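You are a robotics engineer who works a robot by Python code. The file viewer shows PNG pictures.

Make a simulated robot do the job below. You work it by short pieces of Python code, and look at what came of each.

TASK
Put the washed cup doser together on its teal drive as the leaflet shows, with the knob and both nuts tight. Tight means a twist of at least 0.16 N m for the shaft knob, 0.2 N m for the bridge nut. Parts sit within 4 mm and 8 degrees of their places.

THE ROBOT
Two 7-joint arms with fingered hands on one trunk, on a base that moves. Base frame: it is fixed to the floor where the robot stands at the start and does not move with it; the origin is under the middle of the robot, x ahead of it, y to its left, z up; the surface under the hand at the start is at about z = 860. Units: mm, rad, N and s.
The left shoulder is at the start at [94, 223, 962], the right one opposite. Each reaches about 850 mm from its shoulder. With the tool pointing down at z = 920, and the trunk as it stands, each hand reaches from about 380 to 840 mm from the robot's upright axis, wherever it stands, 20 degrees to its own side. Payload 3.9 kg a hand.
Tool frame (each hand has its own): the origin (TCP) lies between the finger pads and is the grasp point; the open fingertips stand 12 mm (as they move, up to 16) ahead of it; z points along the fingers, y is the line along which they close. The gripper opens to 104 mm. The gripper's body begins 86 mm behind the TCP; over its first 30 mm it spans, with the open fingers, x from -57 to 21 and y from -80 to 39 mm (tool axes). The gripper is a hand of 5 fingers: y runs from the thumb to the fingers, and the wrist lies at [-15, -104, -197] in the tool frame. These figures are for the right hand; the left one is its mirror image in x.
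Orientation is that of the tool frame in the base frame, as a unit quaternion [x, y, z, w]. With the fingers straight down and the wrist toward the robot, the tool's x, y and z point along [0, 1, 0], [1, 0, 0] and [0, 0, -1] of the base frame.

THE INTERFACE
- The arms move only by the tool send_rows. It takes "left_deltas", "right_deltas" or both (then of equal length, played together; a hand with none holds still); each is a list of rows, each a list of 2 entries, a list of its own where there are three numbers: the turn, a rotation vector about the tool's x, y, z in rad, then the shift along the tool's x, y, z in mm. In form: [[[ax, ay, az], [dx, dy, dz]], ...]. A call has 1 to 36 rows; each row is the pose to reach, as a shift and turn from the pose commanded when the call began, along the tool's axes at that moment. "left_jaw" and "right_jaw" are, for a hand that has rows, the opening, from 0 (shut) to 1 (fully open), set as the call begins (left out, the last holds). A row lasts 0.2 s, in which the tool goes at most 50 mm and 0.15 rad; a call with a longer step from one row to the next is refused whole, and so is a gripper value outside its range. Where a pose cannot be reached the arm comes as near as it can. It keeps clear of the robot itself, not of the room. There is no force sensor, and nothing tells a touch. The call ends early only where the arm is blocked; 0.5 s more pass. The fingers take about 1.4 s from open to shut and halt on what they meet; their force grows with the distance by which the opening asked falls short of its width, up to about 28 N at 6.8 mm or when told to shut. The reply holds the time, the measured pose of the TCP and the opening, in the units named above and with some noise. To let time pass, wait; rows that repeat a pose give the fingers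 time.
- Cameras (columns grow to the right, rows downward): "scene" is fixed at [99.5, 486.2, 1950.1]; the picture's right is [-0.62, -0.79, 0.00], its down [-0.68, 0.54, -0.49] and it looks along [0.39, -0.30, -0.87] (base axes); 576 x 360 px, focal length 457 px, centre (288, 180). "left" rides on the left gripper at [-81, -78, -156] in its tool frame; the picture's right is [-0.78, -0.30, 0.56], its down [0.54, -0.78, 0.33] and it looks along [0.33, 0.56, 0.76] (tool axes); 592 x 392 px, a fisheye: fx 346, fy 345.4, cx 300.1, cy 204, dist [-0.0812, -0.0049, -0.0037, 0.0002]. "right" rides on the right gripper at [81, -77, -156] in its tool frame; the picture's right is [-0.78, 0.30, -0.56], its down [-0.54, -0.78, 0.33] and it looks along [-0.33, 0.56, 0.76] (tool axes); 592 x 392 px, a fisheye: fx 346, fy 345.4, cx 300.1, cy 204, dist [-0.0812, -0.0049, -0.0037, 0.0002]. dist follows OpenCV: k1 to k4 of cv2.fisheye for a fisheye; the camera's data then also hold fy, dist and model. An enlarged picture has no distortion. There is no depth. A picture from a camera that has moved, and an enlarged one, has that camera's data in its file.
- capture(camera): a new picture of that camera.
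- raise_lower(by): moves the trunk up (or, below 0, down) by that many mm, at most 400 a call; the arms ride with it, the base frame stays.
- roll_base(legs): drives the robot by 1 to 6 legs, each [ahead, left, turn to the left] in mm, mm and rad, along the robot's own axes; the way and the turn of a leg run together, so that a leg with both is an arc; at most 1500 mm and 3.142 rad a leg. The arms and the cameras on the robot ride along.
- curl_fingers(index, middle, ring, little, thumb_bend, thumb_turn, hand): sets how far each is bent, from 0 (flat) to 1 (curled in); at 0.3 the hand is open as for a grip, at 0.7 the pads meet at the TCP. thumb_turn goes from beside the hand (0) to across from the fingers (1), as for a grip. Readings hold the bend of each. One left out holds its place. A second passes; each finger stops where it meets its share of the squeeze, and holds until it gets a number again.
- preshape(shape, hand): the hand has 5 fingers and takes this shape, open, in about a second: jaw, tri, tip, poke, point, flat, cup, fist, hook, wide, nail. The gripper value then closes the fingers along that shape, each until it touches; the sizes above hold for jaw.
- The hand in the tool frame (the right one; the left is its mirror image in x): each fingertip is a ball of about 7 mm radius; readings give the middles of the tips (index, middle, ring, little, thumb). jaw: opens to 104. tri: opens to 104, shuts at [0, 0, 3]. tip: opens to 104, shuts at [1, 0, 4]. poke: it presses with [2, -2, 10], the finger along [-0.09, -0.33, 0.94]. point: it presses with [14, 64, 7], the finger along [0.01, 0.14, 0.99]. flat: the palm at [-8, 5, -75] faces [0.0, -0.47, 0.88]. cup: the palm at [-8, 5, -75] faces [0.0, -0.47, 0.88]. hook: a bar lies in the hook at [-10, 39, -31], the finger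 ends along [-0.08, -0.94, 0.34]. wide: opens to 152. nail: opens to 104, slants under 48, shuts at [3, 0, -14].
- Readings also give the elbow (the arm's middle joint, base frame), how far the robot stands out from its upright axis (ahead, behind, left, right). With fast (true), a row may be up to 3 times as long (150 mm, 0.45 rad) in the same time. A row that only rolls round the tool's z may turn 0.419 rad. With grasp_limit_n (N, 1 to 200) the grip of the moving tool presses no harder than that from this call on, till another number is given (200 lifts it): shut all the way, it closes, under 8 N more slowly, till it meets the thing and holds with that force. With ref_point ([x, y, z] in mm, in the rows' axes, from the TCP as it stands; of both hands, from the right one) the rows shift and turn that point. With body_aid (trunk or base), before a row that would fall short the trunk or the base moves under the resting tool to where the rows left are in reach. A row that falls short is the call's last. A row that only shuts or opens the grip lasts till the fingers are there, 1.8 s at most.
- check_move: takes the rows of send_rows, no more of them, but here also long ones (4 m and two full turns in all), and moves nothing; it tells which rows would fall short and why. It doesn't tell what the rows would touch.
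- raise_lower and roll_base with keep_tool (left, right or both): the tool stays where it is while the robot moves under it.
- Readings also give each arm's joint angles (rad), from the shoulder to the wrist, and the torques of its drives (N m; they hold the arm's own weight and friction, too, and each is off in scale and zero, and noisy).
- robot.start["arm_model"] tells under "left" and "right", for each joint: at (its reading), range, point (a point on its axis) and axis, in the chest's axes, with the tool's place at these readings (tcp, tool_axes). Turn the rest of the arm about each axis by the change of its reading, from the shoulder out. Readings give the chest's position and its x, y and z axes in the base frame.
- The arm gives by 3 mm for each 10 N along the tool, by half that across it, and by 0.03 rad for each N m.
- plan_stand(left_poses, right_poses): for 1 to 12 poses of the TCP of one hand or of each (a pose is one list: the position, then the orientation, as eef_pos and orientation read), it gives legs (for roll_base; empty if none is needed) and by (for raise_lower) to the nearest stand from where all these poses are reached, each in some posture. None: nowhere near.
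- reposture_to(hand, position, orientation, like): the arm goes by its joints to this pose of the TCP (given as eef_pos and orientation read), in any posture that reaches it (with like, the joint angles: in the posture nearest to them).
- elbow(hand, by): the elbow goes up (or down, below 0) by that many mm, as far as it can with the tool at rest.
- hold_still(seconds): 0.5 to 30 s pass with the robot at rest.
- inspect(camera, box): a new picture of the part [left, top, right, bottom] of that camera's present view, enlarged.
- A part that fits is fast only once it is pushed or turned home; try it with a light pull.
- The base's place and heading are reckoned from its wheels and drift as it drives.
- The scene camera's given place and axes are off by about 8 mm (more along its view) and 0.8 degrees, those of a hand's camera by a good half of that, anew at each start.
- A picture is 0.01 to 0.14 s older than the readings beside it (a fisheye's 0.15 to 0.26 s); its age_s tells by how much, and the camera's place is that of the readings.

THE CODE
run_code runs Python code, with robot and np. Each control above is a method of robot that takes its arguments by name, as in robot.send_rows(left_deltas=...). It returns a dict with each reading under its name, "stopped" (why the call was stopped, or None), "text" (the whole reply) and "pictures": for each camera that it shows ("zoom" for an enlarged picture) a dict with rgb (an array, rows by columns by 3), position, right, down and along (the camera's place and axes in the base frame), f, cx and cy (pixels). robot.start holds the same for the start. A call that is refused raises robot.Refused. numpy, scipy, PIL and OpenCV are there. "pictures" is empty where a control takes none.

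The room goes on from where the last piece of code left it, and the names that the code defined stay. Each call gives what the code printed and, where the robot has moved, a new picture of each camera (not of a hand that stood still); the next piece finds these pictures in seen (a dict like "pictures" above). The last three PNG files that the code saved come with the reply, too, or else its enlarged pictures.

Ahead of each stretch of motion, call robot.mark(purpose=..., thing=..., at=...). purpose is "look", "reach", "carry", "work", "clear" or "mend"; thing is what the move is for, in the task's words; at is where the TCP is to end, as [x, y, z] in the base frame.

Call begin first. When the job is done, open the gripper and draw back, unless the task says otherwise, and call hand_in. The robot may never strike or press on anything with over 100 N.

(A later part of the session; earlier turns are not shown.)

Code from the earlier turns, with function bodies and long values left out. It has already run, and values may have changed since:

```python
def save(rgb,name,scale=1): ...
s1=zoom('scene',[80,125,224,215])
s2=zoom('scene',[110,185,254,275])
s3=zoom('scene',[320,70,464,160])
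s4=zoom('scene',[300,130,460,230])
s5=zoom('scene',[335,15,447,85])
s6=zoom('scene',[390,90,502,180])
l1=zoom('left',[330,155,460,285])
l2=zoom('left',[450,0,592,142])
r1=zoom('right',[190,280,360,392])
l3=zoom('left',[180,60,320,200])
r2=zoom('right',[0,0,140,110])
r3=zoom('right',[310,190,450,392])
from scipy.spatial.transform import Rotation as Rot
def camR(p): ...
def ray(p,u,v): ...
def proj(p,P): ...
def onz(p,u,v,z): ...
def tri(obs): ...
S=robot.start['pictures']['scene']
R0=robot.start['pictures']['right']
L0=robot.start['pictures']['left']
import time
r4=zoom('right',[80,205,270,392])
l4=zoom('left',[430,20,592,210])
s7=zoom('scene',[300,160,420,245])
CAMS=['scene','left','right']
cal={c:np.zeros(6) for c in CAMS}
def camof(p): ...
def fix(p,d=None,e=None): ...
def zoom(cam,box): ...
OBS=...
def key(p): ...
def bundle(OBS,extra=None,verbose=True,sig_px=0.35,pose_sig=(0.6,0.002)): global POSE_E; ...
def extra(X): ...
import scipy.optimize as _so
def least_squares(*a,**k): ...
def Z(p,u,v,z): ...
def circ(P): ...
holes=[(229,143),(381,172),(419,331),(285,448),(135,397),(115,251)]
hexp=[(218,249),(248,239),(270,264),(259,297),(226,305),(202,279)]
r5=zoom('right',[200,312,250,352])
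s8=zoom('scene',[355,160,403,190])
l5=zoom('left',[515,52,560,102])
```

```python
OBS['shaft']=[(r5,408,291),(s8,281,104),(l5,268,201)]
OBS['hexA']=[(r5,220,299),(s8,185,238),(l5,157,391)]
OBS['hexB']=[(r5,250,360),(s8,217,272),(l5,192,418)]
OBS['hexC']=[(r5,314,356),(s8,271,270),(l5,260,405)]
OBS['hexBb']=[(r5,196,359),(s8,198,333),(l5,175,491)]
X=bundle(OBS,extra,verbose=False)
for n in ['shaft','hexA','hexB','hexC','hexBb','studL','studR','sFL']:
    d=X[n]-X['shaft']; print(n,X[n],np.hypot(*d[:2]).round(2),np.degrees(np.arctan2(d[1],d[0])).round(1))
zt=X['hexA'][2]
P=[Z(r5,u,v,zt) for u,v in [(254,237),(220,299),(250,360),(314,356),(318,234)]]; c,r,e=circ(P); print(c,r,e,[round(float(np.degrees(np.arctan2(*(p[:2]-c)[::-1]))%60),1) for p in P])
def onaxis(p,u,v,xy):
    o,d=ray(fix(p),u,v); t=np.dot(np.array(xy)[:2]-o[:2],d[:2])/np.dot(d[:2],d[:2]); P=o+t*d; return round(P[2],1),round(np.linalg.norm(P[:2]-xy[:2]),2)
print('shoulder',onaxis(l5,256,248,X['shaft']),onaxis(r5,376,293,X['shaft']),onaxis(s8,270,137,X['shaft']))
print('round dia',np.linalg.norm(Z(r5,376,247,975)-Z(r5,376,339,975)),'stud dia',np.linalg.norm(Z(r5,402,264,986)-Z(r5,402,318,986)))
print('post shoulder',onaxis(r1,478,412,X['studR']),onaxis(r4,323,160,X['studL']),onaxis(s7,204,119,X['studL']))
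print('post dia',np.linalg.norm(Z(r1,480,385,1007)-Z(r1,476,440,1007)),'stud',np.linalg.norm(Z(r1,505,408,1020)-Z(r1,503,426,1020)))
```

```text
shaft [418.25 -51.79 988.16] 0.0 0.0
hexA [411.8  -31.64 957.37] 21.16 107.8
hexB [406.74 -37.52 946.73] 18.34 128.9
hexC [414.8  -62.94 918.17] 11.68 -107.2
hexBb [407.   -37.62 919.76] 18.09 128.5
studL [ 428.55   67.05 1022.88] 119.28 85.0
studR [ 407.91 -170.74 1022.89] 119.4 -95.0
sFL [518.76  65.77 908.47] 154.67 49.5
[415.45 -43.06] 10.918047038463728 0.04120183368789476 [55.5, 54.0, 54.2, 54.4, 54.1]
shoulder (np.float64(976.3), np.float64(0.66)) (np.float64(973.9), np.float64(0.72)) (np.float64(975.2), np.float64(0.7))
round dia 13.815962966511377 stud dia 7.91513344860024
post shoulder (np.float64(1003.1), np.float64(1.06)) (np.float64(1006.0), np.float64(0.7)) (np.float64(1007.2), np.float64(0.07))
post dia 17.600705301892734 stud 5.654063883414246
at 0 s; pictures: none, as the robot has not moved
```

```python
for n in ['hexA','hexB','hexC','hexBb']: OBS.pop(n)
X=bundle(OBS,extra,verbose=False)
last=dict(robot.start)
def meas(h,r=None):
    r=r or last
    return np.array(r[h+'_eef_pos'],float),Rot.from_quat(r[h+'_orientation'])
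RD=Rot.from_matrix(np.array([[0,1,0],[1,0,0],[0,0,-1]],float).T)
def ori(yaw,tilt=0,roll=0):
    # yaw (deg) about base z of the standard down pose; tilt>0 points the fingers forward (toward tool +y)
    return Rot.from_euler('z',yaw,degrees=True)*RD*Rot.from_euler('x',-tilt,degrees=True)*Rot.from_euler('y',roll,degrees=True)
def yawof(R):
    y=R.apply([0,1,0]); return np.degrees(np.arctan2(y[1],y[0]))
cmd={h:(meas(h)[0],ori(0)) for h in ('left','right')}
def delta(h,P,R,base=None):
    p0,R0_=base or cmd[h]
    return [(R0_.inv()*R).as_rotvec().tolist(),R0_.inv().apply(np.array(P,float)-p0).tolist()]
def chk(h,poses,show=True):
    r=robot.check_move(**{h+'_deltas':[delta(h,P,R) for P,R in poses]})
    if show: print(r['text'])
    return r
r=chk('left',[((408,250,950),ori(0)),((408,250,878),ori(0)),((408,250,1050),ori(0)),((418,-52,1050),ori(-17.5)),((418,-52,925),ori(-17.5))])
print(r.keys())
for P,y in [((687,329,880),20),((879,296,880),15),((652,526,880),35),((797,340,868),20),((827,443,990),25)]:
    print(P); chk('left',[((P[0],P[1],1050),ori(y)),(P,ori(y))])
for P,y in [((531,-277,880),-20),((735,-232,868),-15),((771,-449,885),-30),((598,-494,868),-30),((353,-276,880),-30)]:
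    print(P); chk('right',[((P[0],P[1],1050),ori(y)),(P,ori(y))])
```

```text
left hand would fall short: row 4, 5 (row 4: joint 2 at its end (1 is at the shoulder); short by 114.0 mm and 0.122 rad; another posture of the arm reaches the last pose; with body_aid the robot looks for a place from which the rows are in reach)
left fingertips at the last pose, as now bent (base frame): [[470.0, -76.0, 922.0], [476.0, -60.0, 921.0], [482.0, -44.0, 925.0], [483.0, -29.0, 944.0], [360.0, -35.0, 923.0]]
dict_keys(['stopped', 'text', 'left hand would fall short', 'left fingertips at the last pose, as now bent (base frame)', 'pictures'])
(687, 329, 880)
every row is in reach
left fingertips at the last pose, as now bent (base frame): [[742.0, 342.0, 877.0], [737.0, 359.0, 876.0], [732.0, 375.0, 880.0], [724.0, 388.0, 899.0], [630.0, 308.0, 878.0]]
(879, 296, 880)
left hand would fall short: row 1, 2 (row 1: joint 2 at its end (1 is at the shoulder); short by 217.0 mm and 0.105 rad; no clear posture reaches the last pose from here; it does with the base 200.0 mm ahead and 0.0 to the left; with body_aid the robot looks for a place from which the rows are in reach)
left fingertips at the last pose, as now bent (base frame): [[935.0, 304.0, 877.0], [931.0, 321.0, 876.0], [928.0, 338.0, 880.0], [921.0, 351.0, 899.0], [820.0, 280.0, 878.0]]
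(652, 526, 880)
every row is in reach
left fingertips at the last pose, as now bent (base frame): [[701.0, 553.0, 877.0], [692.0, 568.0, 876.0], [683.0, 582.0, 880.0], [672.0, 593.0, 899.0], [602.0, 491.0, 878.0]]
(797, 340, 868)
left hand would fall short: row 1, 2 (row 1: joint 2 at its end (1 is at the shoulder); short by 113.0 mm and 0.07 rad; another posture of the arm reaches the last pose; with body_aid the robot looks for a place from which the rows are in reach)
left fingertips at the last pose, as now bent (base frame): [[852.0, 353.0, 865.0], [847.0, 370.0, 864.0], [842.0, 386.0, 868.0], [834.0, 399.0, 887.0], [740.0, 319.0, 866.0]]
(827, 443, 990)
left hand would fall short: row 1, 2 (row 1: joint 2 at its end (1 is at the shoulder); short by 141.0 mm and 0.105 rad; no clear posture reaches the last pose from here; it does with the base 200.0 mm ahead and 0.0 to the left; with body_aid the robot looks for a place from which the rows are in reach)
left fingertips at the last pose, as now bent (base frame): [[880.0, 461.0, 987.0], [874.0, 477.0, 986.0], [868.0, 493.0, 990.0], [859.0, 505.0, 1009.0], [772.0, 417.0, 988.0]]
(531, -277, 880)
every row is in reach
right fingertips at the last pose, as now bent (base frame): [[586.0, -292.0, 878.0], [581.0, -309.0, 877.0], [575.0, -325.0, 881.0], [568.0, -338.0, 900.0], [474.0, -258.0, 879.0]]
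(735, -232, 868)
every row is in reach
right fingertips at the last pose, as now bent (base frame): [[791.0, -242.0, 866.0], [787.0, -259.0, 865.0], [783.0, -276.0, 869.0], [777.0, -290.0, 888.0], [676.0, -218.0, 867.0]]
(771, -449, 885)
right hand would fall short: row 1, 2 (row 1: the arm is stretched; short by 68.0 mm and 0.052 rad; another posture of the arm reaches the last pose; with body_aid the robot looks for a place from which the rows are in reach)
right fingertips at the last pose, as now bent (base frame): [[823.0, -474.0, 882.0], [815.0, -489.0, 881.0], [806.0, -504.0, 885.0], [797.0, -516.0, 904.0], [718.0, -421.0, 884.0]]
(598, -494, 868)
every row is in reach
right fingertips at the last pose, as now bent (base frame): [[650.0, -519.0, 866.0], [642.0, -534.0, 865.0], [633.0, -549.0, 869.0], [624.0, -561.0, 888.0], [545.0, -466.0, 867.0]]
(353, -276, 880)
right hand would fall short: row 1, 2 (row 1: joint 1, 6 at its end (1 is at the shoulder); short by 13.0 mm and 0.017 rad; the last pose is in reach with the trunk moved by -100.0 mm; with body_aid the robot looks for a place from which the rows are in reach)
right fingertips at the last pose, as now bent (base frame): [[404.0, -301.0, 878.0], [397.0, -316.0, 877.0], [388.0, -331.0, 881.0], [379.0, -343.0, 900.0], [300.0, -248.0, 879.0]]
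at 0 s; pictures: scene
```

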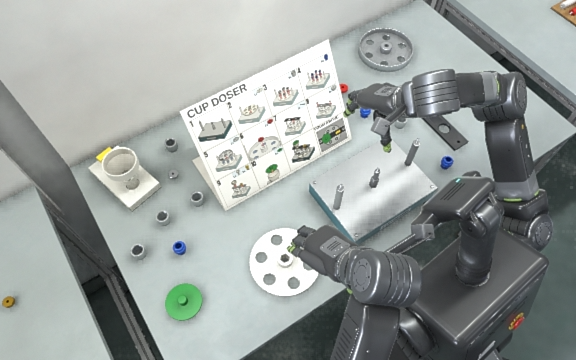

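```python
AM=robot.start['arm_model']
def rotm(a,t):
    K=np.array([[0,-a[2],a[1]],[a[2],0,-a[0]],[-a[1],a[0],0]]); return np.eye(3)+np.sin(t)*K+(1-np.cos(t))*K@K
AMn={h:dict(at=np.array(AM[h]['at']),rng=np.array(AM[h]['range']),pt=np.array(AM[h]['point']),ax=np.array(AM[h]['axis'])/np.linalg.norm(AM[h]['axis'],axis=1)[:,None],tcp=np.array(AM[h]['tcp']),T=np.array(AM[h]['tool_axes']).T) for h in AM if h in('left','right')}
def chest(r=None):
    r=r or last
    return np.array(r['chest position'],float),np.array(r['chest axes'],float).T
def fk(h,q,ch):
    m=AMn[h]; R=ch[1].copy(); t=ch[0].copy(); pts=[];axs=[]
    for i in range(7):
        pts.append(R@m['pt'][i]+t); axs.append(R@m['ax'][i])
        Ri=rotm(m['ax'][i],q[i]-m['at'][i]); t=t+R@(m['pt'][i]-Ri@m['pt'][i]); R=R@Ri
    return R@m['tcp']+t,R@m['T'],np.array(pts),np.array(axs)
def jac(p,pts,axs): return np.vstack([np.cross(axs,p-pts).T,axs.T])
def ik(h,P,R,q0,ch,n=60,marg=0.03,center=0.1):
    m=AMn[h]; q=np.array(q0,float); Rm=R.as_matrix(); lo=m['rng'][:,0]+marg; hi=m['rng'][:,1]-marg; W=np.array([1,1,1,300,300,300.])
    for it in range(n):
        p,T,pts,axs=fk(h,q,ch); e=np.r_[P-p,Rot.from_matrix(Rm@T.T).as_rotvec()]*W
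        J=jac(p,pts,axs)*W[:,None]
        s=(q-(lo+hi)/2)/((hi-lo)/2); g=-center*s**5*(it<n-8)
        act=np.ones(7,bool)
        for k in range(4):
            Ja=J*act; Ji=Ja.T@np.linalg.inv(Ja@Ja.T+25*np.eye(6)); dq=Ji@e+(np.diag(act*1.)-Ji@Ja)@g
            dq*=min(1,0.3/max(np.abs(dq).max(),1e-9))
            bad=((q<=lo+1e-6)&(dq<0))|((q>=hi-1e-6)&(dq>0))
            if not (bad&act).any(): break
            act&=~bad
        q=np.clip(q+dq,lo,hi)
    p,T,pts,axs=fk(h,q,ch); e=np.r_[P-p,Rot.from_matrix(Rm@T.T).as_rotvec()]*W
    return q,np.linalg.norm(e),pts
for h in ('left','right'):
    p,T,pts,axs=fk(h,last[h+'_joint angles'],chest()); print(h,p,pts, T.T@(pts[5]-p),T.T@(pts[6]-p),T.T@axs[6])
def yawrange(h,P,ch,q0,y0,tilt=0):
    q,e,_=ik(h,np.array(P,float),ori(y0,tilt),q0,ch)
    if e>3: return None
    out=[]
    for s in (-1,1):
        qq=q;y=y0
        while abs(y-y0)<300:
            q2,e,_=ik(h,np.array(P,float),ori(y+10*s,tilt),qq,ch,n=20)
            if e>3: break
            qq=q2;y+=10*s
        out.append(y)
    return out
c0=chest()
for dz,pit,dx in [(0,17,0),(100,17,0),(200,17,0),(200,5,-30),(290,0,-56)]:
    ch=(c0[0]+[dx,0,dz],Rot.from_euler('y',pit,degrees=True).as_matrix())
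    print('dz',dz,pit)
    for h,y0 in (('left',-45),('right',30)):
        print('  ',h,[yawrange(h,P,ch,last[h+'_joint angles'],y0) for P in [(418,-52,930),(418,-52,990),(428,67,1020),(408,-171,1020)]])
```

```text
left [ 262.67  256.64 1179.77] [[  93.24  152.59  962.27]
 [  93.17  222.19  962.31]
 [  72.61  297.24 1022.25]
 [  32.39  462.23 1177.64]
 [  71.13  409.8  1251.9 ]
 [ 158.26  271.87 1376.97]
 [ 191.34  271.74 1333.09]] [  15.01 -104.47 -197.2 ] [  14.94  -71.38 -153.32] [ 0.  -0.6 -0.8]
right [ 435.01    3.81 1179.91] [[  93.21 -154.42  962.26]
 [  93.18 -223.92  962.26]
 [ 160.5  -239.66 1032.05]
 [ 314.34 -258.23 1202.41]
 [ 329.2  -184.42 1266.49]
 [ 330.95  -11.28 1377.36]
 [ 363.97  -11.25 1333.44]] [ -14.96 -104.47 -197.25] [ -14.96  -71.36 -153.4 ] [-0.   0.6  0.8]
dz 0 17
   left [None, None, [-65, -15], None]
   right [[-270, 70], [-270, 70], [-80, 80], [-60, 60]]
dz 100 17
   left [None, None, [-65, -5], None]
   right [[-270, 70], [-270, 70], [-270, 80], [-270, 60]]
dz 200 17
   left [None, None, [-65, -5], None]
   right [[-270, 70], [-270, 70], [-270, 80], None]
dz 200 5
   left [None, None, [-65, -5], None]
   right [[-270, 70], [-270, 70], [-270, 70], [-270, 50]]
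dz 290 0
   left [None, None, [-65, -35], None]
   right [[-270, 70], [-270, 70], [-270, 70], [-270, 50]]
at 0 s; pictures: none, as the robot has not moved
```

```python
print('edge',Z(r4,0,515,859),Z(r4,205,590,859),Z(S,268,360,859),Z(L0,300,345,859))
print('leaf top',tri([(fix(S),180.5,111.5),(fix(L0),226,14)]),tri([(fix(S),331,39),(fix(R0),423,136),(fix(l2),128,200)]),tri([(fix(S),331,39),(fix(R0),423,136)]))
print('leaf back',Z(s1,449,141,859))
print('chest',[Z(S,u,v,1040) for u,v in [(437,226),(395,275),(548,258)]])
rng=np.random.default_rng(0)
def allik(h,P,R,ch,N=14):
    m=AMn[h]; sols=[]
    for i in range(N):
        q0=rng.uniform(m['rng'][:,0],m['rng'][:,1])
        q,e,pts=ik(h,np.array(P,float),R,q0,ch,n=50)
        if e<2 and not any(np.abs(q-s[0]).max()<0.7 for s in sols): sols.append((q,pts[3]))
    return sols
t=time.time()
for h in ('left','right'):
  for y in range(-180,180,30):
    so=allik(h,(418,-52,930),ori(y),c0)
    print(h,y,[(np.round(q,1).tolist(),np.round(e).astype(int).tolist()) for q,e in so if e[2]>950])
print(time.time()-t)
```

```text
edge [261.09  94.52 859.  ] [253.59  -4.6  859.  ] [250.07 424.5  859.  ] [302.01 472.67 859.  ]
leaf top (array([ 769.31,  272.07, 1121.3 ]), [1.59, 1.59]) (array([ 738.31, -156.32, 1111.72]), [2.85, 5.66, 3.6]) (array([ 729.81, -148.03, 1121.35]), [3.15, 3.15])
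leaf back [808.65 272.18 859.  ]
chest [array([ 215.96,  -21.05, 1040.  ]), array([ 194.2 ,  129.41, 1040.  ]), array([  20.82, -149.86, 1040.  ])]
left -180 [([2.1, 0.0, -1.4, 1.2, 2.4, -2.0, -1.7], [409, 203, 1048])]
left -150 [([2.0, 0.1, -1.2, 1.4, 2.3, -1.7, -1.2], [417, 249, 1011]), ([2.3, 0.2, -1.7, 1.4, -0.5, 1.5, 1.7], [387, 261, 1102])]
left -120 [([1.9, 0.2, -1.1, 1.6, -1.1, 1.6, 2.5], [415, 285, 978]), ([2.1, 0.3, -1.3, 1.6, 2.2, -1.4, -0.7], [402, 308, 1034]), ([2.9, 0.0, -2.4, 1.6, -2.8, -1.1, -1.6], [276, 225, 1235])]
left -90 [([2.1, 0.4, -1.3, 1.8, 1.9, -1.2, -0.1], [389, 339, 1041]), ([2.5, 0.4, -1.8, 1.8, -0.8, 0.9, 2.8], [345, 343, 1134])]
left -60 [([2.2, 0.4, -1.3, 2.0, -1.5, 1.2, -2.5], [383, 341, 1060]), ([2.4, 0.5, -1.5, 2.0, 1.7, -1.1, 0.6], [361, 348, 1104])]
left -30 [([2.2, 0.3, -1.3, 2.1, 1.4, -1.5, 1.3], [390, 306, 1073]), ([2.4, 0.3, -1.5, 2.1, -1.6, 1.3, -1.9], [359, 315, 1131])]
left 0 [([2.4, 0.2, -1.5, 2.0, -1.6, 1.7, -1.3], [372, 260, 1131]), ([2.7, 0.2, -1.8, 2.0, 1.7, -1.4, 1.8], [313, 256, 1204])]
left 30 [([2.6, 0.0, -1.7, 1.8, -1.4, 1.7, -0.9], [335, 206, 1183]), ([2.6, 0.0, -1.7, 1.8, 1.8, -1.7, 2.2], [339, 207, 1180])]
left 60 [([2.7, -0.1, -1.8, 1.6, 2.0, -1.9, 2.6], [321, 160, 1190]), ([2.7, -0.1, -1.8, 1.6, -1.1, 1.9, -0.6], [323, 160, 1188])]
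left 90 [([2.7, -0.2, -1.9, 1.4, 2.3, -1.9, 2.9], [313, 127, 1186]), ([2.6, -0.2, -1.9, 1.4, -0.8, 2.0, -0.2], [322, 131, 1179])]
left 120 [([2.7, -0.3, -2.1, 1.2, -0.5, 2.0, 0.0], [309, 109, 1182])]
left 150 [([2.5, -0.2, -2.0, 1.1, -0.4, 2.0, 0.6], [347, 142, 1154])]
right -180 [([2.2, 0.3, -1.5, 1.5, 2.5, -2.0, -1.7], [398, -304, 1056]), ([2.3, 0.3, -1.7, 1.5, -0.5, 1.9, 1.2], [379, -303, 1102])]
right -150 [([2.5, 0.2, -1.9, 1.4, -0.5, 2.0, 0.7], [360, -254, 1150])]
right -120 [([2.6, 0.1, -2.0, 1.5, -0.7, 2.0, 0.2], [336, -226, 1183]), ([2.6, 0.1, -2.0, 1.5, 2.5, -2.0, -3.0], [337, -227, 1182])]
right -90 [([2.8, 0.0, -2.0, 1.7, 2.3, -1.9, 2.8], [306, -222, 1212])]
right -60 [([2.7, 0.2, -1.8, 1.9, -1.2, 1.9, -0.6], [323, -263, 1193])]
right -30 [([2.7, 0.3, -1.7, 2.1, 1.8, -1.7, 2.2], [314, -309, 1190]), ([2.6, 0.3, -1.7, 2.1, -1.4, 1.7, -1.0], [327, -312, 1175])]
right 0 [([2.4, 0.5, -1.5, 2.2, 1.5, -1.6, 1.7], [342, -369, 1120])]
right 30 [([2.4, 0.7, -1.5, 2.2, -1.6, 1.3, -2.0], [324, -418, 1092]), ([2.1, 0.6, -1.2, 2.2, 1.5, -1.6, 1.1], [357, -405, 1036]), ([-0.3, 2.5, 1.2, 2.2, -1.4, 1.0, -2.1], [255, -404, 1184])]
right 60 [([-0.6, 2.4, 1.3, 2.1, -1.2, 0.9, -2.8], [284, -438, 1123]), ([1.9, 0.6, -0.9, 2.1, 1.6, -1.5, 0.5], [364, -409, 970]), ([-0.5, 2.4, 1.2, 2.1, 2.0, -0.9, 0.3], [271, -433, 1142]), ([2.2, 0.8, -1.3, 2.1, -1.4, 1.2, -2.7], [330, -437, 1042])]
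right 90 [([2.2, 0.7, -1.4, 2.0, -1.0, 1.2, 2.9], [336, -430, 1041]), ([-0.6, 2.4, 1.4, 2.0, -0.8, 1.0, 2.7], [303, -430, 1108])]
right 120 [([1.8, 0.5, -1.0, 1.8, 2.1, -1.7, -0.7], [388, -368, 958]), ([2.1, 0.6, -1.4, 1.8, -0.8, 1.4, 2.3], [363, -397, 1034]), ([-0.8, 2.5, 1.5, 1.8, 2.5, -1.3, -1.0], [340, -399, 1090])]
right 150 []
20.779325246810913
at 0 s; pictures: none, as the robot has not moved
```

```python
qL=np.array(last['left_joint angles'])
for z in (1000,1050):
  for yaw in (-5,):
    for seed in ([2.3,0.8,-1.3,2.0,-1.3,1.6,-2.2],[2.0,1.0,-0.9,2.0,-1.3,1.6,-2.2]):
        q,e,pts=ik('left',np.array([408,250,z]),ori(yaw),seed,c0)
        print(z,yaw,q,e,pts[3])
        for s in np.linspace(0,1,6):
            p,T,pts,_=fk('left',qL+(q-qL)*s,c0); print('    ',p,T[:,2],pts[3])
print(Z(s1,362,70,887.6))
```

```text
1000 -5 [ 2.39  1.17 -1.21  2.21 -1.43  1.76 -2.17] 5.985981082777222e-13 [ 214.52  516.91 1040.34]
     [ 262.67  256.64 1179.77] [-0. -0. -1.] [  32.39  462.23 1177.64]
     [ 270.53  346.64 1142.07] [ 0.06 -0.2  -0.98] [   5.95  508.15 1097.57]
     [ 299.74  382.61 1083.89] [ 0.06 -0.34 -0.94] [  29.43  538.24 1023.29]
     [ 345.69  360.97 1036.55] [ 0.01 -0.38 -0.93] [ 90.03 549.72 981.87]
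     [ 385.67  304.62 1011.44] [-0.04 -0.26 -0.97] [161.64 542.04 988.37]
     [ 408.  250. 1000.] [ 0. -0. -1.] [ 214.52  516.91 1040.34]
1000 -5 [ 2.38  1.17 -1.19  2.21 -1.43  1.76 -2.17] 1.8726198240159544e-13 [ 216.34  516.56 1038.78]
     [ 262.67  256.64 1179.77] [-0. -0. -1.] [  32.39  462.23 1177.64]
     [ 270.57  346.44 1142.04] [ 0.06 -0.19 -0.98] [   6.48  508.2  1097.79]
     [ 299.62  382.55 1083.92] [ 0.06 -0.34 -0.94] [  30.04  538.29 1023.65]
     [ 345.37  361.37 1036.47] [ 0.01 -0.37 -0.93] [ 90.57 549.72 981.93]
     [ 385.46  305.28 1011.26] [-0.04 -0.26 -0.97] [162.45 541.92 987.67]
     [ 408.  250. 1000.] [ 0. -0. -1.] [ 216.34  516.56 1038.78]
1050 -5 [ 2.51  1.09 -1.22  2.06 -1.37  1.83 -2.21] 2.5471781191727393e-13 [ 223.68  504.18 1067.76]
     [ 262.67  256.64 1179.77] [-0. -0. -1.] [  32.39  462.23 1177.64]
     [ 264.86  350.82 1148.77] [ 0.08 -0.23 -0.97] [   5.91  510.73 1091.94]
     [ 293.97  388.25 1096.52] [ 0.07 -0.4  -0.92] [  35.86  540.89 1015.38]
     [ 343.2   365.1  1058.98] [ 0.   -0.43 -0.9 ] [104.68 549.66 979.74]
     [ 385.41  306.   1047.09] [-0.05 -0.29 -0.96] [179.01 536.66 999.89]
     [ 408.  250. 1050.] [ 0. -0. -1.] [ 223.68  504.18 1067.76]
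1050 -5 [ 2.5   1.09 -1.21  2.06 -1.38  1.84 -2.21] 3.287129880095937e-13 [ 224.59  504.   1067.11]
     [ 262.67  256.64 1179.77] [-0. -0. -1.] [  32.39  462.23 1177.64]
     [ 264.86  350.77 1148.76] [ 0.08 -0.23 -0.97] [   6.11  510.75 1092.02]
     [ 293.9   388.27 1096.52] [ 0.07 -0.39 -0.92] [  36.09  540.91 1015.5 ]
     [ 343.06  365.33 1058.92] [ 0.   -0.43 -0.9 ] [104.91 549.65 979.71]
     [ 385.33  306.32 1046.99] [-0.05 -0.29 -0.96] [179.42 536.59 999.54]
     [ 408.  250. 1050.] [ 0. -0. -1.] [ 224.59  504.   1067.11]
[878.54 294.19 887.6 ]
at 0 s; pictures: none, as the robot has not moved
```

```python
def upd(r,show=True):
    global last
    last=r
    for c,p in r.get('pictures',{}).items():
        if c in CAMS: p['cam']=c
    if show:
        print('clock',r['clock'],'stopped',r['stopped'],'base',r['robot x, y, heading'],'chest',r['chest position'])
        for h in ('left','right'):
            p,R=meas(h,r); print(h,p,'err',p-cmd[h][0],np.degrees((R*cmd[h][1].inv()).as_rotvec()),'gap',r[h+'_finger_gap'],'q',np.array(r[h+'_joint angles']))
    return r
def cap(c):
    p=robot.capture(camera=c)['pictures'][c]; p['cam']=c; return p
robot.mark(purpose='reach',thing='white disc',at=[408,250,1000])
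r=robot.preshape(shape='tri',hand='left'); print(r['left_fingertips'],r['left_bend'])
r=robot.reposture_to(hand='left',position=[408,250,1000],orientation=ori(-5).as_quat().tolist(),like=[2.39,1.17,-1.21,2.21,-1.43,1.76,-2.17])
cmd['left']=(np.array([408,250,1000.]),ori(-5))
upd(r); print(r['text'])
```

```text
[[-8.0, 57.5, 3.1], [8.9, 58.3, 3.4], [24.9, -7.9, -49.5], [36.8, -7.9, -55.8], [0.3, -58.7, 2.3]] [0.31, 0.3, 0.92, 0.92, 0.3, 0.97]
clock 5.6 stopped None base [-3.3, 0.7, -0.0] chest [57.6, 1.5, 972.9]
left [408.1 250.5 999.8] err [ 0.1  0.5 -0.2] [-0.24  0.09 -0.11] gap 102.1 q [ 2.38  1.16 -1.17  2.21 -1.42  1.77 -2.16]
right [ 437.4    6.8 1178.3] err [ 0.1 -0.1  0. ] [-0.08  0.24  0.  ] gap 103.7 q [ 2.68  0.16 -1.18  1.31 -1.51  2.01 -1.94]
clock: 5.6
left_eef_pos: [408.1, 250.5, 999.8]
left_orientation: [0.738, 0.675, -0.002, 0.001]
left_finger_gap: 102.1
left_shape: tri
left_bend: [0.31, 0.3, 0.95, 0.96, 0.3, 0.97]
left_fingertips: [[-8.0, 57.5, 3.1], [8.9, 58.3, 3.4], [24.2, -7.2, -55.3], [35.5, -9.5, -61.9], [-0.2, -58.9, 2.3]]
left_joint angles: [2.377, 1.164, -1.173, 2.206, -1.424, 1.772, -2.157]
left_joint torques: [11.52, -3.11, 3.54, -3.35, -0.72, -0.35, 0.0]
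left_elbow: [220.5, 518.6, 1038.8]
right_eef_pos: [437.4, 6.8, 1178.3]
right_orientation: [0.707, 0.707, -0.002, -0.001]
right_finger_gap: 103.7
right_shape: jaw
right_bend: [0.3, 0.3, 0.3, 0.3, 0.3, 0.97]
right_fingertips: [[5.5, 58.3, 2.9], [-11.1, 58.7, 3.2], [-27.7, 59.1, -0.3], [-42.7, 56.3, -18.7], [0.6, -59.4, 2.0]]
right_joint angles: [2.681, 0.161, -1.182, 1.314, -1.511, 2.011, -1.944]
right_joint torques: [11.11, 2.83, 5.0, -3.55, -0.8, -0.08, -0.03]
right_elbow: [314.9, -256.1, 1200.4]
trunk travel left (down, up): [-100.0, 291.0]
robot x, y, heading: [-3.3, 0.7, -0.0]
stands out: [513.0, 446.0, 590.0, 331.0]
chest position: [57.6, 1.5, 972.9]
chest axes: [[0.9544, -0.0005, -0.2985], [0.0, 1.0, -0.0015], [0.2985, 0.0014, 0.9544]]
at 6 s; pictures: scene, left
```

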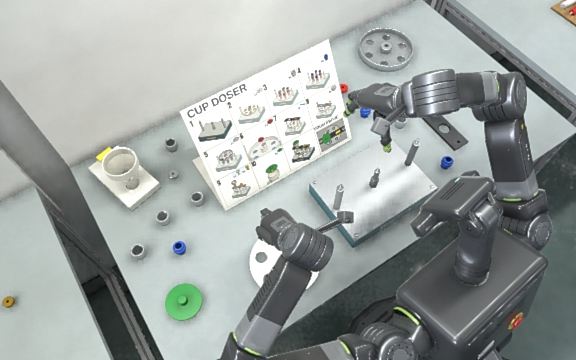

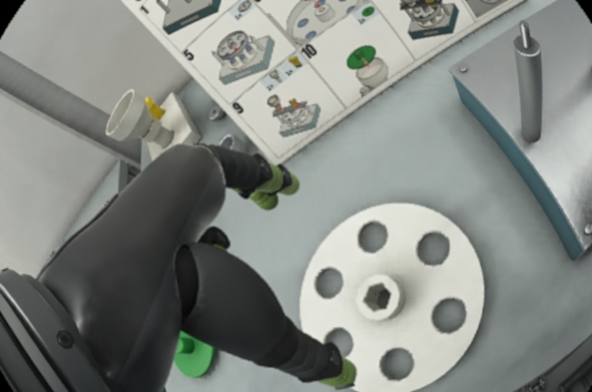

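```python
L1=r['pictures']['left']
l6=zoom('left',[295,195,492,392])
l7=zoom('left',[440,10,592,260])
l8=zoom('left',[95,70,245,170])
```

```text
Traceback (most recent call last):
  File "code22", line 2, in <module>
    L1=r['pictures']['left']
       ~~~~~~~~~~~~~^^^^^^^^
KeyError: 'left'
at 6 s; pictures: none, as the robot has not moved
```

```python
L1=cap('left')
l6=zoom('left',[295,195,492,392])
l7=zoom('left',[440,10,592,260])
l8=zoom('left',[95,70,245,170])
```

```text
at 6 s; pictures: 055_zoom.png, 056_zoom.png, 057_zoom.png
```

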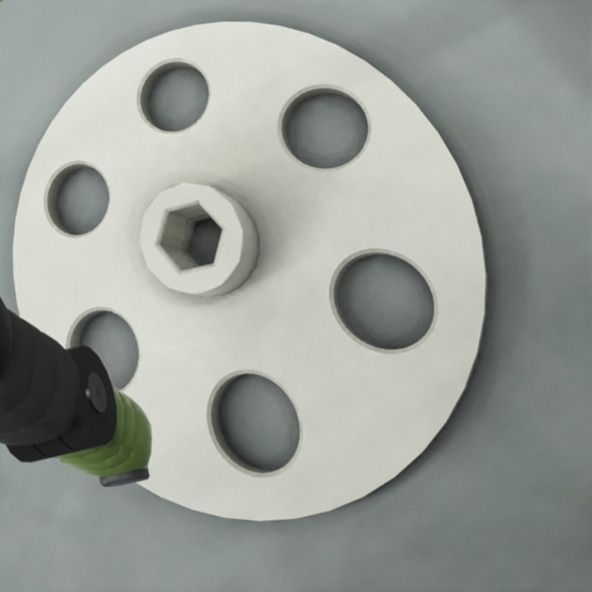

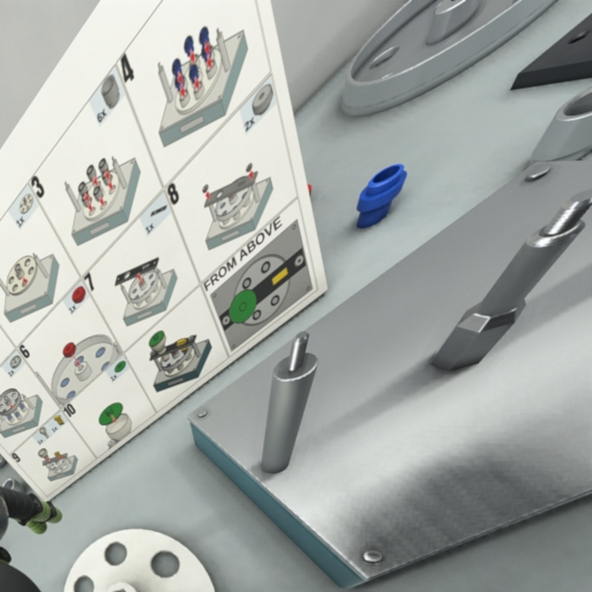

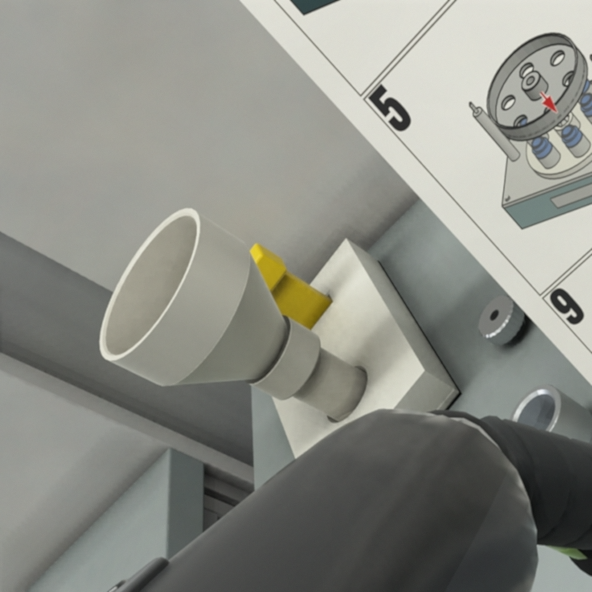

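```python
for i,(a,b) in enumerate(zip([(229,143),(381,172),(419,331),(285,448),(115,251)],[(174,95),(324,127),(383,301),(254,423),(77,199)])):
    OBS['dh%d'%i]=[(l1,*a),(l6,*b)]
OBS['dh0'].append((r4,51,109)) if False else None
OBS['hub']=[(l1,237,273),(l6,191,238)]
OBS['studL'].append((l7,303,336));OBS['sFL'].append((l7,203,413));OBS['sNL'].append((l7,373,556))
OBS['sFR']=[(l7,538,174),(l2,289,410)]
OBS['leafBR'].append((l7,327,290));OBS['nutL'].append((l8,495,314));OBS['funnel'].append((l8,150,285))
_extra0=extra
def extra(X):
    return _extra0(X)+[(X['dh%d'%i][2]-X['dh0'][2])/.15 for i in range(1,5)]+[(X['sFR'][2]-X['sNL'][2])/.2]+list((X['hub']-(X['dh0']+X['dh3'])/2)[:2]/.2)
X=bundle(OBS,extra)
```

```text
scene [ 1.73 -0.3   4.54] [0.35 0.28 0.06] sd [3.44 3.5  4.34] [0.19 0.18 0.2 ]
left [-0.5  -4.57  3.52] [-0.21  0.28  0.09] sd [2.28 2.57 2.62] [0.17 0.15 0.18]
right [-3.02  3.83 -7.92] [-0.14  0.19  0.18] sd [2.35 2.3  2.76] [0.18 0.18 0.2 ]
sFL [511.12  65.53 918.95] sd [2.97 2.56 3.25] res [0.27 0.33 0.35 0.78 0.07]
sNL [335.56  81.02 918.95] sd [2.74 2.49 3.24] res [0.31 0.28 0.45 0.13]
sNR [ 314.95 -163.46  918.99] sd [2.91 2.95 3.25] res [0.5  0.44 0.86]
shaft [412.19 -48.97 997.58] sd [2.74 2.59 3.17] res [0.07 0.09 0.11]
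studL [ 422.39   67.41 1032.01] sd [2.67 2.42 2.97] res [0.36 0.17 0.63 0.2 ]
studR [ 401.8  -165.52 1032.02] sd [2.85 2.87 2.98] res [0.6  0.16 0.67]
red [ 723.27 -229.36  882.85] sd [4.99 4.47 5.07] res [0.31 0.19 0.35]
nutL [784.4  332.45 880.99] sd [4.11 3.17 3.82] res [0.16 0.1  0.04]
nutR [ 589.07 -487.82  880.99] sd [4.07 5.35 3.82] res [0.2  0.26]
cupB [677.3  322.34 896.34] sd [3.54 2.97 3.62] res [0.18 0.42 0.31]
cupC [684.24 421.33 896.35] sd [3.65 3.21 3.62] res [0.12 0.13 0.17]
cupD [643.15 515.56 896.35] sd [3.63 3.5  3.62] res [0.19 0.16]
b1 [588.56 431.65 901.27] sd [3.4  3.2  3.72] res [0.22 0.14]
b3 [ 348.87 -272.26  901.28] sd [3.18 4.08 3.72] res [0.38 0.26]
panhub [ 758.55 -442.53  899.84] sd [5.6  6.19 5.25] res [0.09 0.07]
leafBL [608.63 280.8  869.57] sd [3.36 2.89 3.63] res [0.52 0.66 0.34]
leafBR [ 573.68 -129.16  869.57] sd [3.34 3.12 3.63] res [0.32 0.32 0.48 0.47]
funnel [ 814.81  434.51 1001.95] sd [3.99 3.36 3.43] res [0.48 0.74 0.82 0.15]
brhole [ 378.11 -363.85  868.6 ] sd [3.36 6.28 6.86] res [0.11 0.07]
dh0 [460.06 228.67 875.58] sd [3.01 2.63 3.49] res [0.08 0.11]
dh1 [416.59 188.91 875.58] sd [2.89 2.56 3.49] res [0.17 0.09]
dh2 [360.   206.82 875.58] sd [2.81 2.56 3.49] res [0.06 0.03]
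dh3 [347.29 264.52 875.57] sd [2.82 2.65 3.49] res [0.06 0.16]
dh4 [447.14 286.49 875.58] sd [3.01 2.74 3.49] res [0.04 0.02]
hub [403.61 246.69 894.24] sd [2.89 2.62 3.5 ] res [0.13 0.21]
sFR [ 490.32 -179.9   918.93] sd [3.16 3.19 3.25] res [0.44 0.49]
at 6 s; pictures: none, as the robot has not moved
```

```python
def mount(p,h,r):
    P,R=meas(h,r); return R.inv().apply(p['position']-P),np.round(R.inv().apply(p['along']),4).tolist(),np.round(R.inv().apply(p['right']),4).tolist()
print(mount(L0,'left',robot.start)); print(mount(L1,'left',last))
R1=cap('right'); print(mount(R0,'right',robot.start)); print(mount(R1,'right',last)); print(R0['position'],R1['position'],L1['position'])
for k,v in POSE_E.items(): print(k[:4],v[:3],np.degrees(v[3:]))
for h in ('left','right'):
    for rr in (robot.start,last):
        p,T,_,_=fk(h,rr[h+'_joint angles'],chest(rr)); print(h,p-meas(h,rr)[0])
```

```text
(array([ -79.8 ,  -77.33, -152.78]), [0.3334, 0.5587, 0.7593], [-0.7752, -0.296, 0.5582])
(array([ -82.18,  -77.54, -155.15]), [0.3331, 0.556, 0.7615], [-0.7771, -0.2955, 0.5557])
(array([  79.6 ,  -78.84, -156.28]), [-0.3335, 0.5563, 0.7612], [-0.7753, 0.2976, -0.557])
(array([  79.58,  -78.96, -156.28]), [-0.3333, 0.5566, 0.761], [-0.7755, 0.2973, -0.557])
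[ 358.9   86.5 1334.8] [ 359.1   86.6 1334.8] [ 323.8  176.2 1155.4]
('left', np.float64(188.0), np.float64(178.7), np.float64(1332.4)) [ 0.68 -0.36 -0.39] [-0.06  0.1  -0.01]
('left', np.float64(323.8), np.float64(176.2), np.float64(1155.4)) [-0.71  0.19  0.53] [ 0.03 -0.06  0.03]
('right', np.float64(358.9), np.float64(86.5), np.float64(1334.8)) [-0.11  0.14 -0.22] [-0.02  0.03  0.03]
left [-2.23 -1.86  0.37]
left [-1.32 -1.67  1.87]
right [-2.29 -3.09  1.61]
right [-2.18 -1.85  1.88]
at 6 s; pictures: none, as the robot has not moved
```

```python
from scipy.spatial.transform import Slerp
def dense(start,wps,blend=40):
    # start,wps: (pos,Rot). Straight legs with rounded corners; returns dense samples
    pts=[start]+[(np.array(p,float),R) for p,R in wps]
    def lerp(a,b,t): return (a[0]+(b[0]-a[0])*t, a[1]*Rot.from_rotvec((a[1].inv()*b[1]).as_rotvec()*t))
    def L(a,b): return max(np.linalg.norm(b[0]-a[0]),(a[1].inv()*b[1]).magnitude()*333,1e-6)
    bl=blend if hasattr(blend,'__len__') else [blend]*len(wps)
    out=[pts[0]]; cur=pts[0]
    for i in range(1,len(pts)):
        if i<len(pts)-1:
            b=bl[i-1]
            a=lerp(pts[i],pts[i-1],min(b/L(pts[i],pts[i-1]),0.5 if i>1 else 0.95)); c=lerp(pts[i],pts[i+1],min(b/L(pts[i],pts[i+1]),0.5 if i<len(pts)-2 else 0.95))
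            out+=[lerp(cur,a,t) for t in np.linspace(0,1,21)[1:]]
            out+=[lerp(lerp(a,pts[i],t),lerp(pts[i],c,t),t) for t in np.linspace(0,1,21)[1:]]
            cur=c
        else: out+=[lerp(cur,pts[i],t) for t in np.linspace(0,1,21)[1:]]
    return out,lerp
def path(h,wps,v=42,blend=40,n=None,start=None,wr=333,ease=True):
    D,lerp=dense(start or cmd[h],wps,blend)
    ds=[max(np.linalg.norm(b[0]-a[0]),(a[1].inv()*b[1]).magnitude()*wr) for a,b in zip(D[:-1],D[1:])]
    s=np.r_[0,np.cumsum(ds)]+np.arange(len(D))*1e-9; T=s[-1]
    def prof(n):
        w=np.ones(n)
        if ease:
            for k,f in enumerate([0.35,0.7]): 
                if k<n: w[k]=min(w[k],f)
            for k,f in enumerate([0.2,0.45,0.75]):
                if k<n: w[n-1-k]=min(w[n-1-k],f)
        return w
    if n is None:
        n=1
        while T/prof(n).sum()*prof(n).max()>v: n+=1
    w=prof(n); ss=np.cumsum(w)/w.sum()*T; out=[]
    for x in ss:
        i=min(np.searchsorted(s,x),len(s)-1); i=max(i,1); out.append(lerp(D[i-1],D[i],np.clip((x-s[i-1])/(s[i]-s[i-1]),0,1)))
    out[-1]=D[-1]
    return out
def send(left=None,right=None,lj=None,rj=None,check=True,show=True,**kw):
    P={h:list(p) for h,p in (('left',left),('right',right)) if p is not None}
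    n=max(len(p) for p in P.values())
    for h in P: P[h]+=[P[h][-1]]*(n-len(P[h]))
    assert n<=36,n
    a={h+'_deltas':[delta(h,*x) for x in P[h]] for h in P}
    if check:
        t=robot.check_move(**a)['text']
        if 'fall short' in t: print(t); raise Exception('not sent')
    if lj is not None: a['left_jaw']=float(lj)
    if rj is not None: a['right_jaw']=float(rj)
    r=robot.send_rows(**a,**kw)
    for h in P: cmd[h]=(np.array(P[h][-1][0],float),P[h][-1][1])
    upd(r,show)
    if r['stopped'] or 'short' in r['text']: print('!!',r['text'])
    return r
def hold(h,n=1): return [cmd[h]]*n
robot.mark(purpose='reach',thing='white disc (left hand) and grey cup (right hand)',at=[405,248,935])
r=robot.preshape(shape='tri',hand='right')
pr=path('right',[((500,-190,1150),ori(20)),((525,-272,1030),ori(35))],blend=90)
pl=path('left',[((405,248,935),ori(-5))],n=len(pr))
print(len(pr))
r=send(pl,pr,lj=0.58,rj=0.58)
print(r['left_fingertips'],r['right_fingertips'],r['pictures'].keys())
```

```text
11
clock 10.1 stopped None base [-3.3, 0.7, -0.0] chest [57.5, 0.7, 975.1]
left [406.2 247.7 933.9] err [ 1.2 -0.3 -1.1] [-0.24  0.09 -0.11] gap 60.0 q [ 2.25  1.27 -1.24  2.38 -1.54  1.63 -2.12]
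right [ 522.9 -271.3 1032.1] err [-2.1  0.7  2.1] [0.05 0.1  0.08] gap 60.2 q [ 2.17  1.01 -1.09  1.65 -1.39  1.64 -3.01]
[[-9.0, 37.3, 4.3], [9.7, 37.4, 4.5], [24.2, -7.2, -55.3], [35.5, -9.5, -61.9], [0.4, -38.0, 2.6]] [[9.3, 37.0, 4.5], [-7.8, 37.2, 3.6], [-25.9, -7.0, -55.1], [-37.4, -7.2, -60.5], [0.7, -38.2, 2.8]] dict_keys([])
at 10 s; pictures: scene, right, left
```

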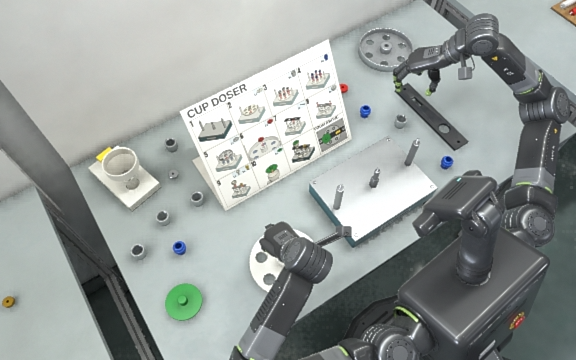

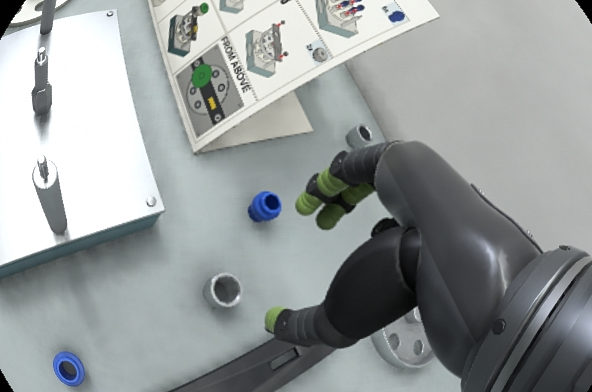

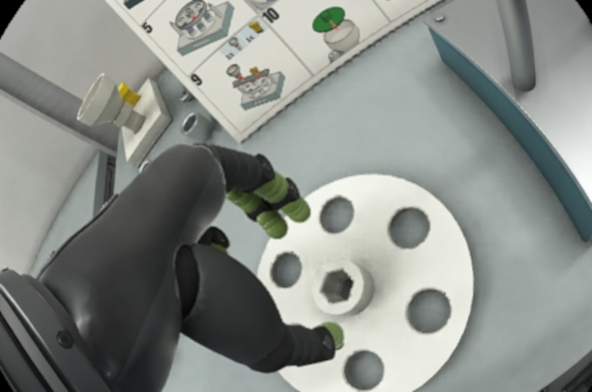

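```python
L2=cap('left');R2=cap('right')
print(mount(L2,'left',last),mount(R2,'right',last))
for h,p in (('left',L2),('right',R2)): print(cmd[h][1].inv().apply(p['position']-cmd[h][0]))
l9=zoom('left',[255,165,482,392])
r6=zoom('right',[0,0,200,260])
r7=zoom('right',[190,60,400,320])
```

```text
(array([ -80.3 ,  -76.71, -155.96]), [0.3334, 0.5568, 0.7609], [-0.7767, -0.2952, 0.5563]) (array([  80.73,  -78.18, -154.88]), [-0.3325, 0.5548, 0.7627], [-0.7768, 0.2974, -0.5551])
[ -79.68  -75.44 -155.3 ]
[  82.13  -79.46 -157.2 ]
at 10 s; pictures: 065_zoom.png, 066_zoom.png, 067_zoom.png
```

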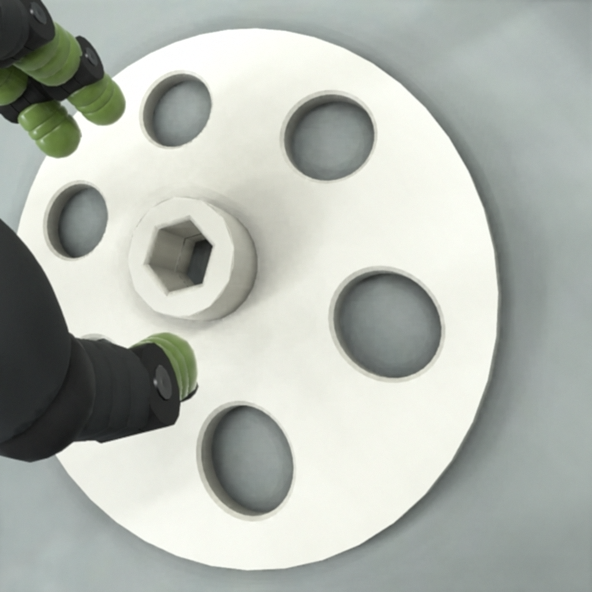

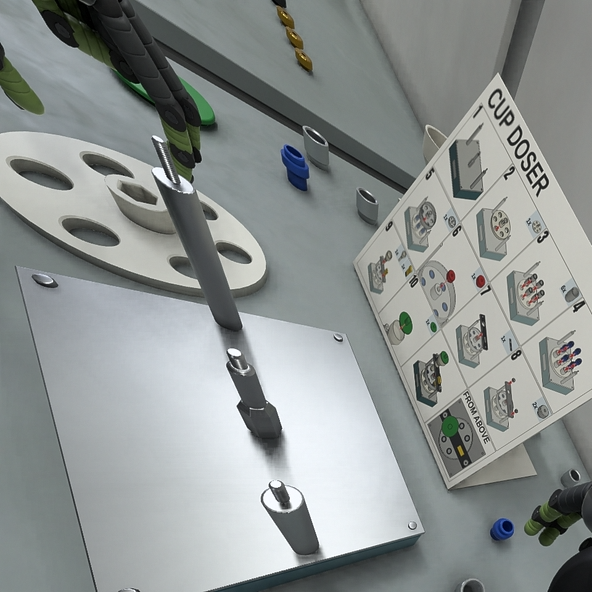

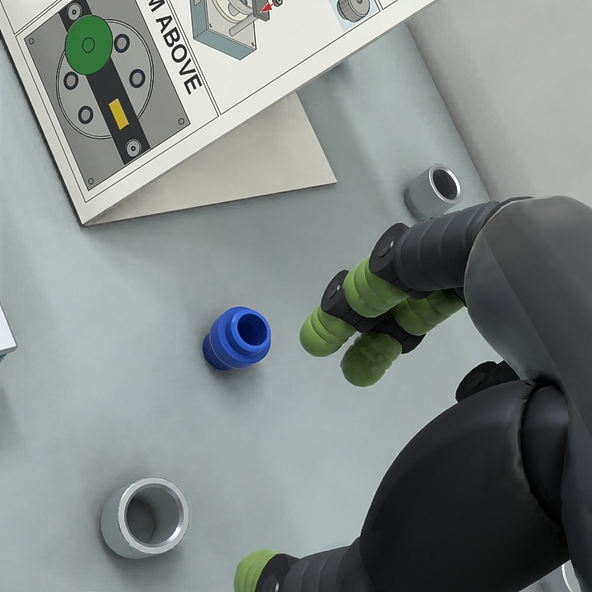

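```python
s9=zoom('scene',[330,65,474,155])
r8=zoom('right',[30,250,340,392])
l10=zoom('left',[70,50,230,180])
```

```text
at 10 s; pictures: 068_zoom.png, 069_zoom.png, 070_zoom.png
```

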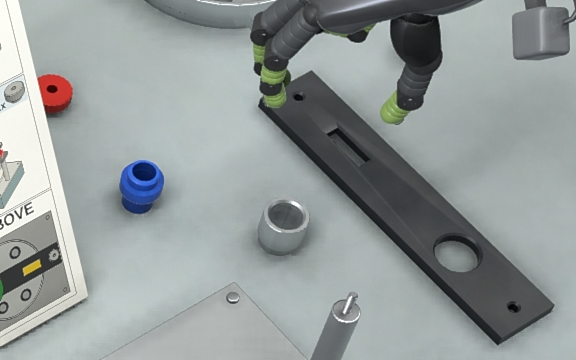

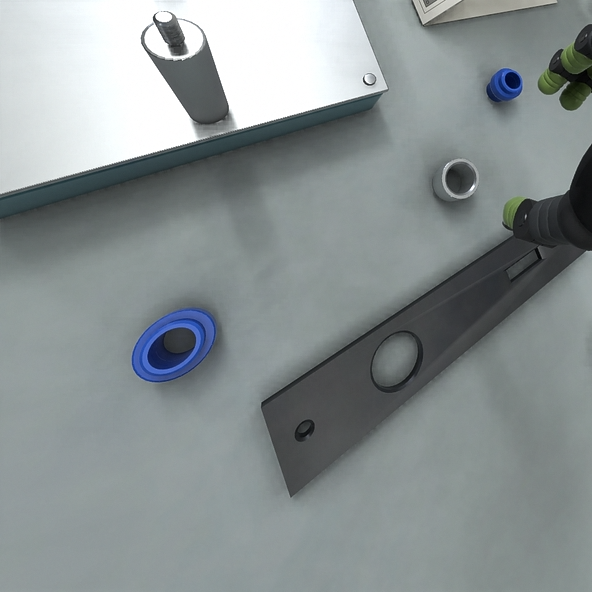

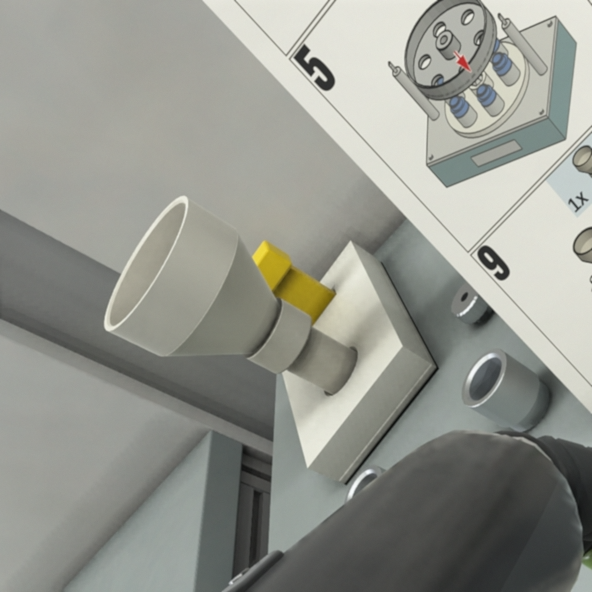

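```python
def add(p,**k):
    for n,(u,v) in k.items(): OBS.setdefault(n,[]).append((p,u,v))
add(l9,dh0=(177,109),dh1=(328,136),dh2=(387,323),dh3=(246,461),dh4=(76,219),hub=(181,257))
add(r6,sNL=(43,279),sFL=(338,338),sFR=(412,525),shaft=(234,353),studL=(158,140),studR=(276,486),leafBL=(353,263),hub=(135,191),b1=(291,152),cupD=(315,135),cupC=(367,196),dh2=(40,173),dh1=(90,231))
add(r7,leafBR=(83,226),b2=(249,329),cupE=(153,512))
add(r8,sFR=(369,79),studR=(163,18),b3=(173,346),brhole=(304,430),brround=(396,361))
add(s9,b2=(144,171),cupE=(286,215),brhole=(513,306),brround=(457,253),sFR=(233,297))
add(l10,nutL=(464,297),cupB=(485,378),funnel=(146,265))
X=bundle(OBS,extra,pose_sig=(1.2,0.002))
for k,v in POSE_E.items(): print(k[0],np.array(k[1:4]),v[:3],np.degrees(v[3:]))
print(np.linalg.norm(X['studL']-X['studR']),np.linalg.norm(X['dh0']-X['dh3']),Z(r7,444,183,X['cupE'][2]))
```

```text
scene [ 3.24  0.69 -3.94] [ 0.36 -0.02 -0.04] sd [3.17 3.29 4.45] [0.16 0.15 0.16]
left [-1.11 -3.62  4.42] [-0.35  0.2   0.09] sd [2.09 2.28 2.52] [0.15 0.12 0.15]
right [-3.67  2.95 -6.26] [-0.01  0.29  0.11] sd [2.15 2.04 2.58] [0.13 0.14 0.15]
sFL [515.19  67.02 913.62] sd [2.13 1.91 2.96] res [0.14 0.2  0.47 0.72 0.45 0.31]
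sNL [337.55  82.26 913.74] sd [2.23 1.96 2.96] res [0.27 0.52 0.19 0.81 0.7 ]
sNR [ 317.69 -164.48  913.78] sd [2.34 2.19 2.97] res [0.52 0.43 0.88]
shaft [415.57 -49.43 992.15] sd [2.1  1.92 2.82] res [0.05 0.13 0.38 0.13]
studL [ 425.54   68.22 1027.48] sd [2.08 1.87 2.76] res [0.32 0.14 0.47 0.34 0.23]
studR [ 405.2  -167.08 1027.46] sd [2.15 2.06 2.76] res [0.65 0.14 0.42 0.63 0.58]
red [ 732.9  -232.17  874.5 ] sd [3.98 3.57 4.8 ] res [0.29 0.21 0.36]
nutL [791.52 338.45 875.13] sd [3.17 2.5  3.39] res [0.07 0.36 0.29 0.2 ]
nutR [ 595.37 -491.17  875.11] sd [2.79 3.71 3.4 ] res [0.33 0.49]
cupB [683.29 328.15 890.45] sd [2.62 2.36 3.16] res [0.32 0.11 0.68 0.71]
cupC [690.46 427.67 890.41] sd [2.73 2.65 3.16] res [0.19 0.06 0.15 0.4 ]
cupD [648.53 523.29 890.46] sd [2.82 2.99 3.17] res [0.33 0.01 0.35]
b1 [592.75 438.35 893.84] sd [2.64 2.68 3.1 ] res [0.14 0.68 1.2 ]
b3 [ 353.12 -275.15  893.85] sd [2.39 2.38 3.1 ] res [0.28 0.48 0.14]
panhub [ 769.09 -447.58  891.4 ] sd [4.57 5.18 4.96] res [0.02 0.02]
leafBL [615.24 285.8  861.73] sd [2.43 2.27 3.16] res [0.32 0.93 0.61 1.06]
leafBR [ 580.55 -131.28  861.53] sd [2.21 2.07 3.15] res [0.41 0.26 0.75 0.24 0.4 ]
funnel [822.19 441.63 997.61] sd [3.12 2.75 3.07] res [0.49 1.06 0.76 0.43 0.18]
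brhole [ 381.48 -360.91  868.88] sd [2.46 2.72 3.51] res [0.31 0.11 0.07 0.09]
dh0 [458.3  230.53 878.58] sd [2.28 2.08 3.07] res [0.07 0.21 0.86]
dh1 [415.31 191.49 878.65] sd [2.24 2.03 3.07] res [ 0.37  0.6   0.18 31.85]
dh2 [359.99 208.79 878.67] sd [2.28 2.08 3.08] res [ 0.6   0.43  0.37 13.28]
dh3 [347.64 265.6  878.52] sd [2.33 2.2  3.08] res [0.88 0.36 0.24]
dh4 [445.7  287.11 878.57] sd [2.33 2.22 3.08] res [0.58 0.24 0.51]
hub [403.28 248.46 895.06] sd [2.29 2.13 3.09] res [0.2  0.37 0.6  3.82]
sFR [ 493.88 -179.57  913.83] sd [2.18 2.1  2.97] res [0.2  0.8  0.28 0.13 0.15]
b2 [ 621.8  -220.21  893.42] sd [2.54 2.22 3.49] res [0.11 0.33]
cupE [ 531.75 -276.59  889.83] sd [2.46 2.34 3.81] res [0.04 0.14]
brround [ 438.26 -366.6   866.98] sd [2.45 2.95 4.72] res [0.05 0.17]
left [ 188.   178.7 1332.4] [ 1.59 -1.04 -0.05] [-0.03 -0.01 -0.08]
left [ 322.9  175.2 1090.3] [-0.76  0.17 -1.47] [-0.    0.12  0.17]
left [ 323.8  176.2 1155.4] [-0.88  0.29  2.63] [-0.02 -0.06 -0.06]
right [ 358.9   86.5 1334.8] [-0.36 -0.11 -0.5 ] [ 0.06 -0.08  0.06]
right [ 412.8 -250.3 1187.2] [-0.17  0.56 -0.28] [-0.06  0.13 -0.04]
236.17722932440418 116.093998907788 [ 841.5  -178.39  889.83]
at 10 s; pictures: none, as the robot has not moved
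```

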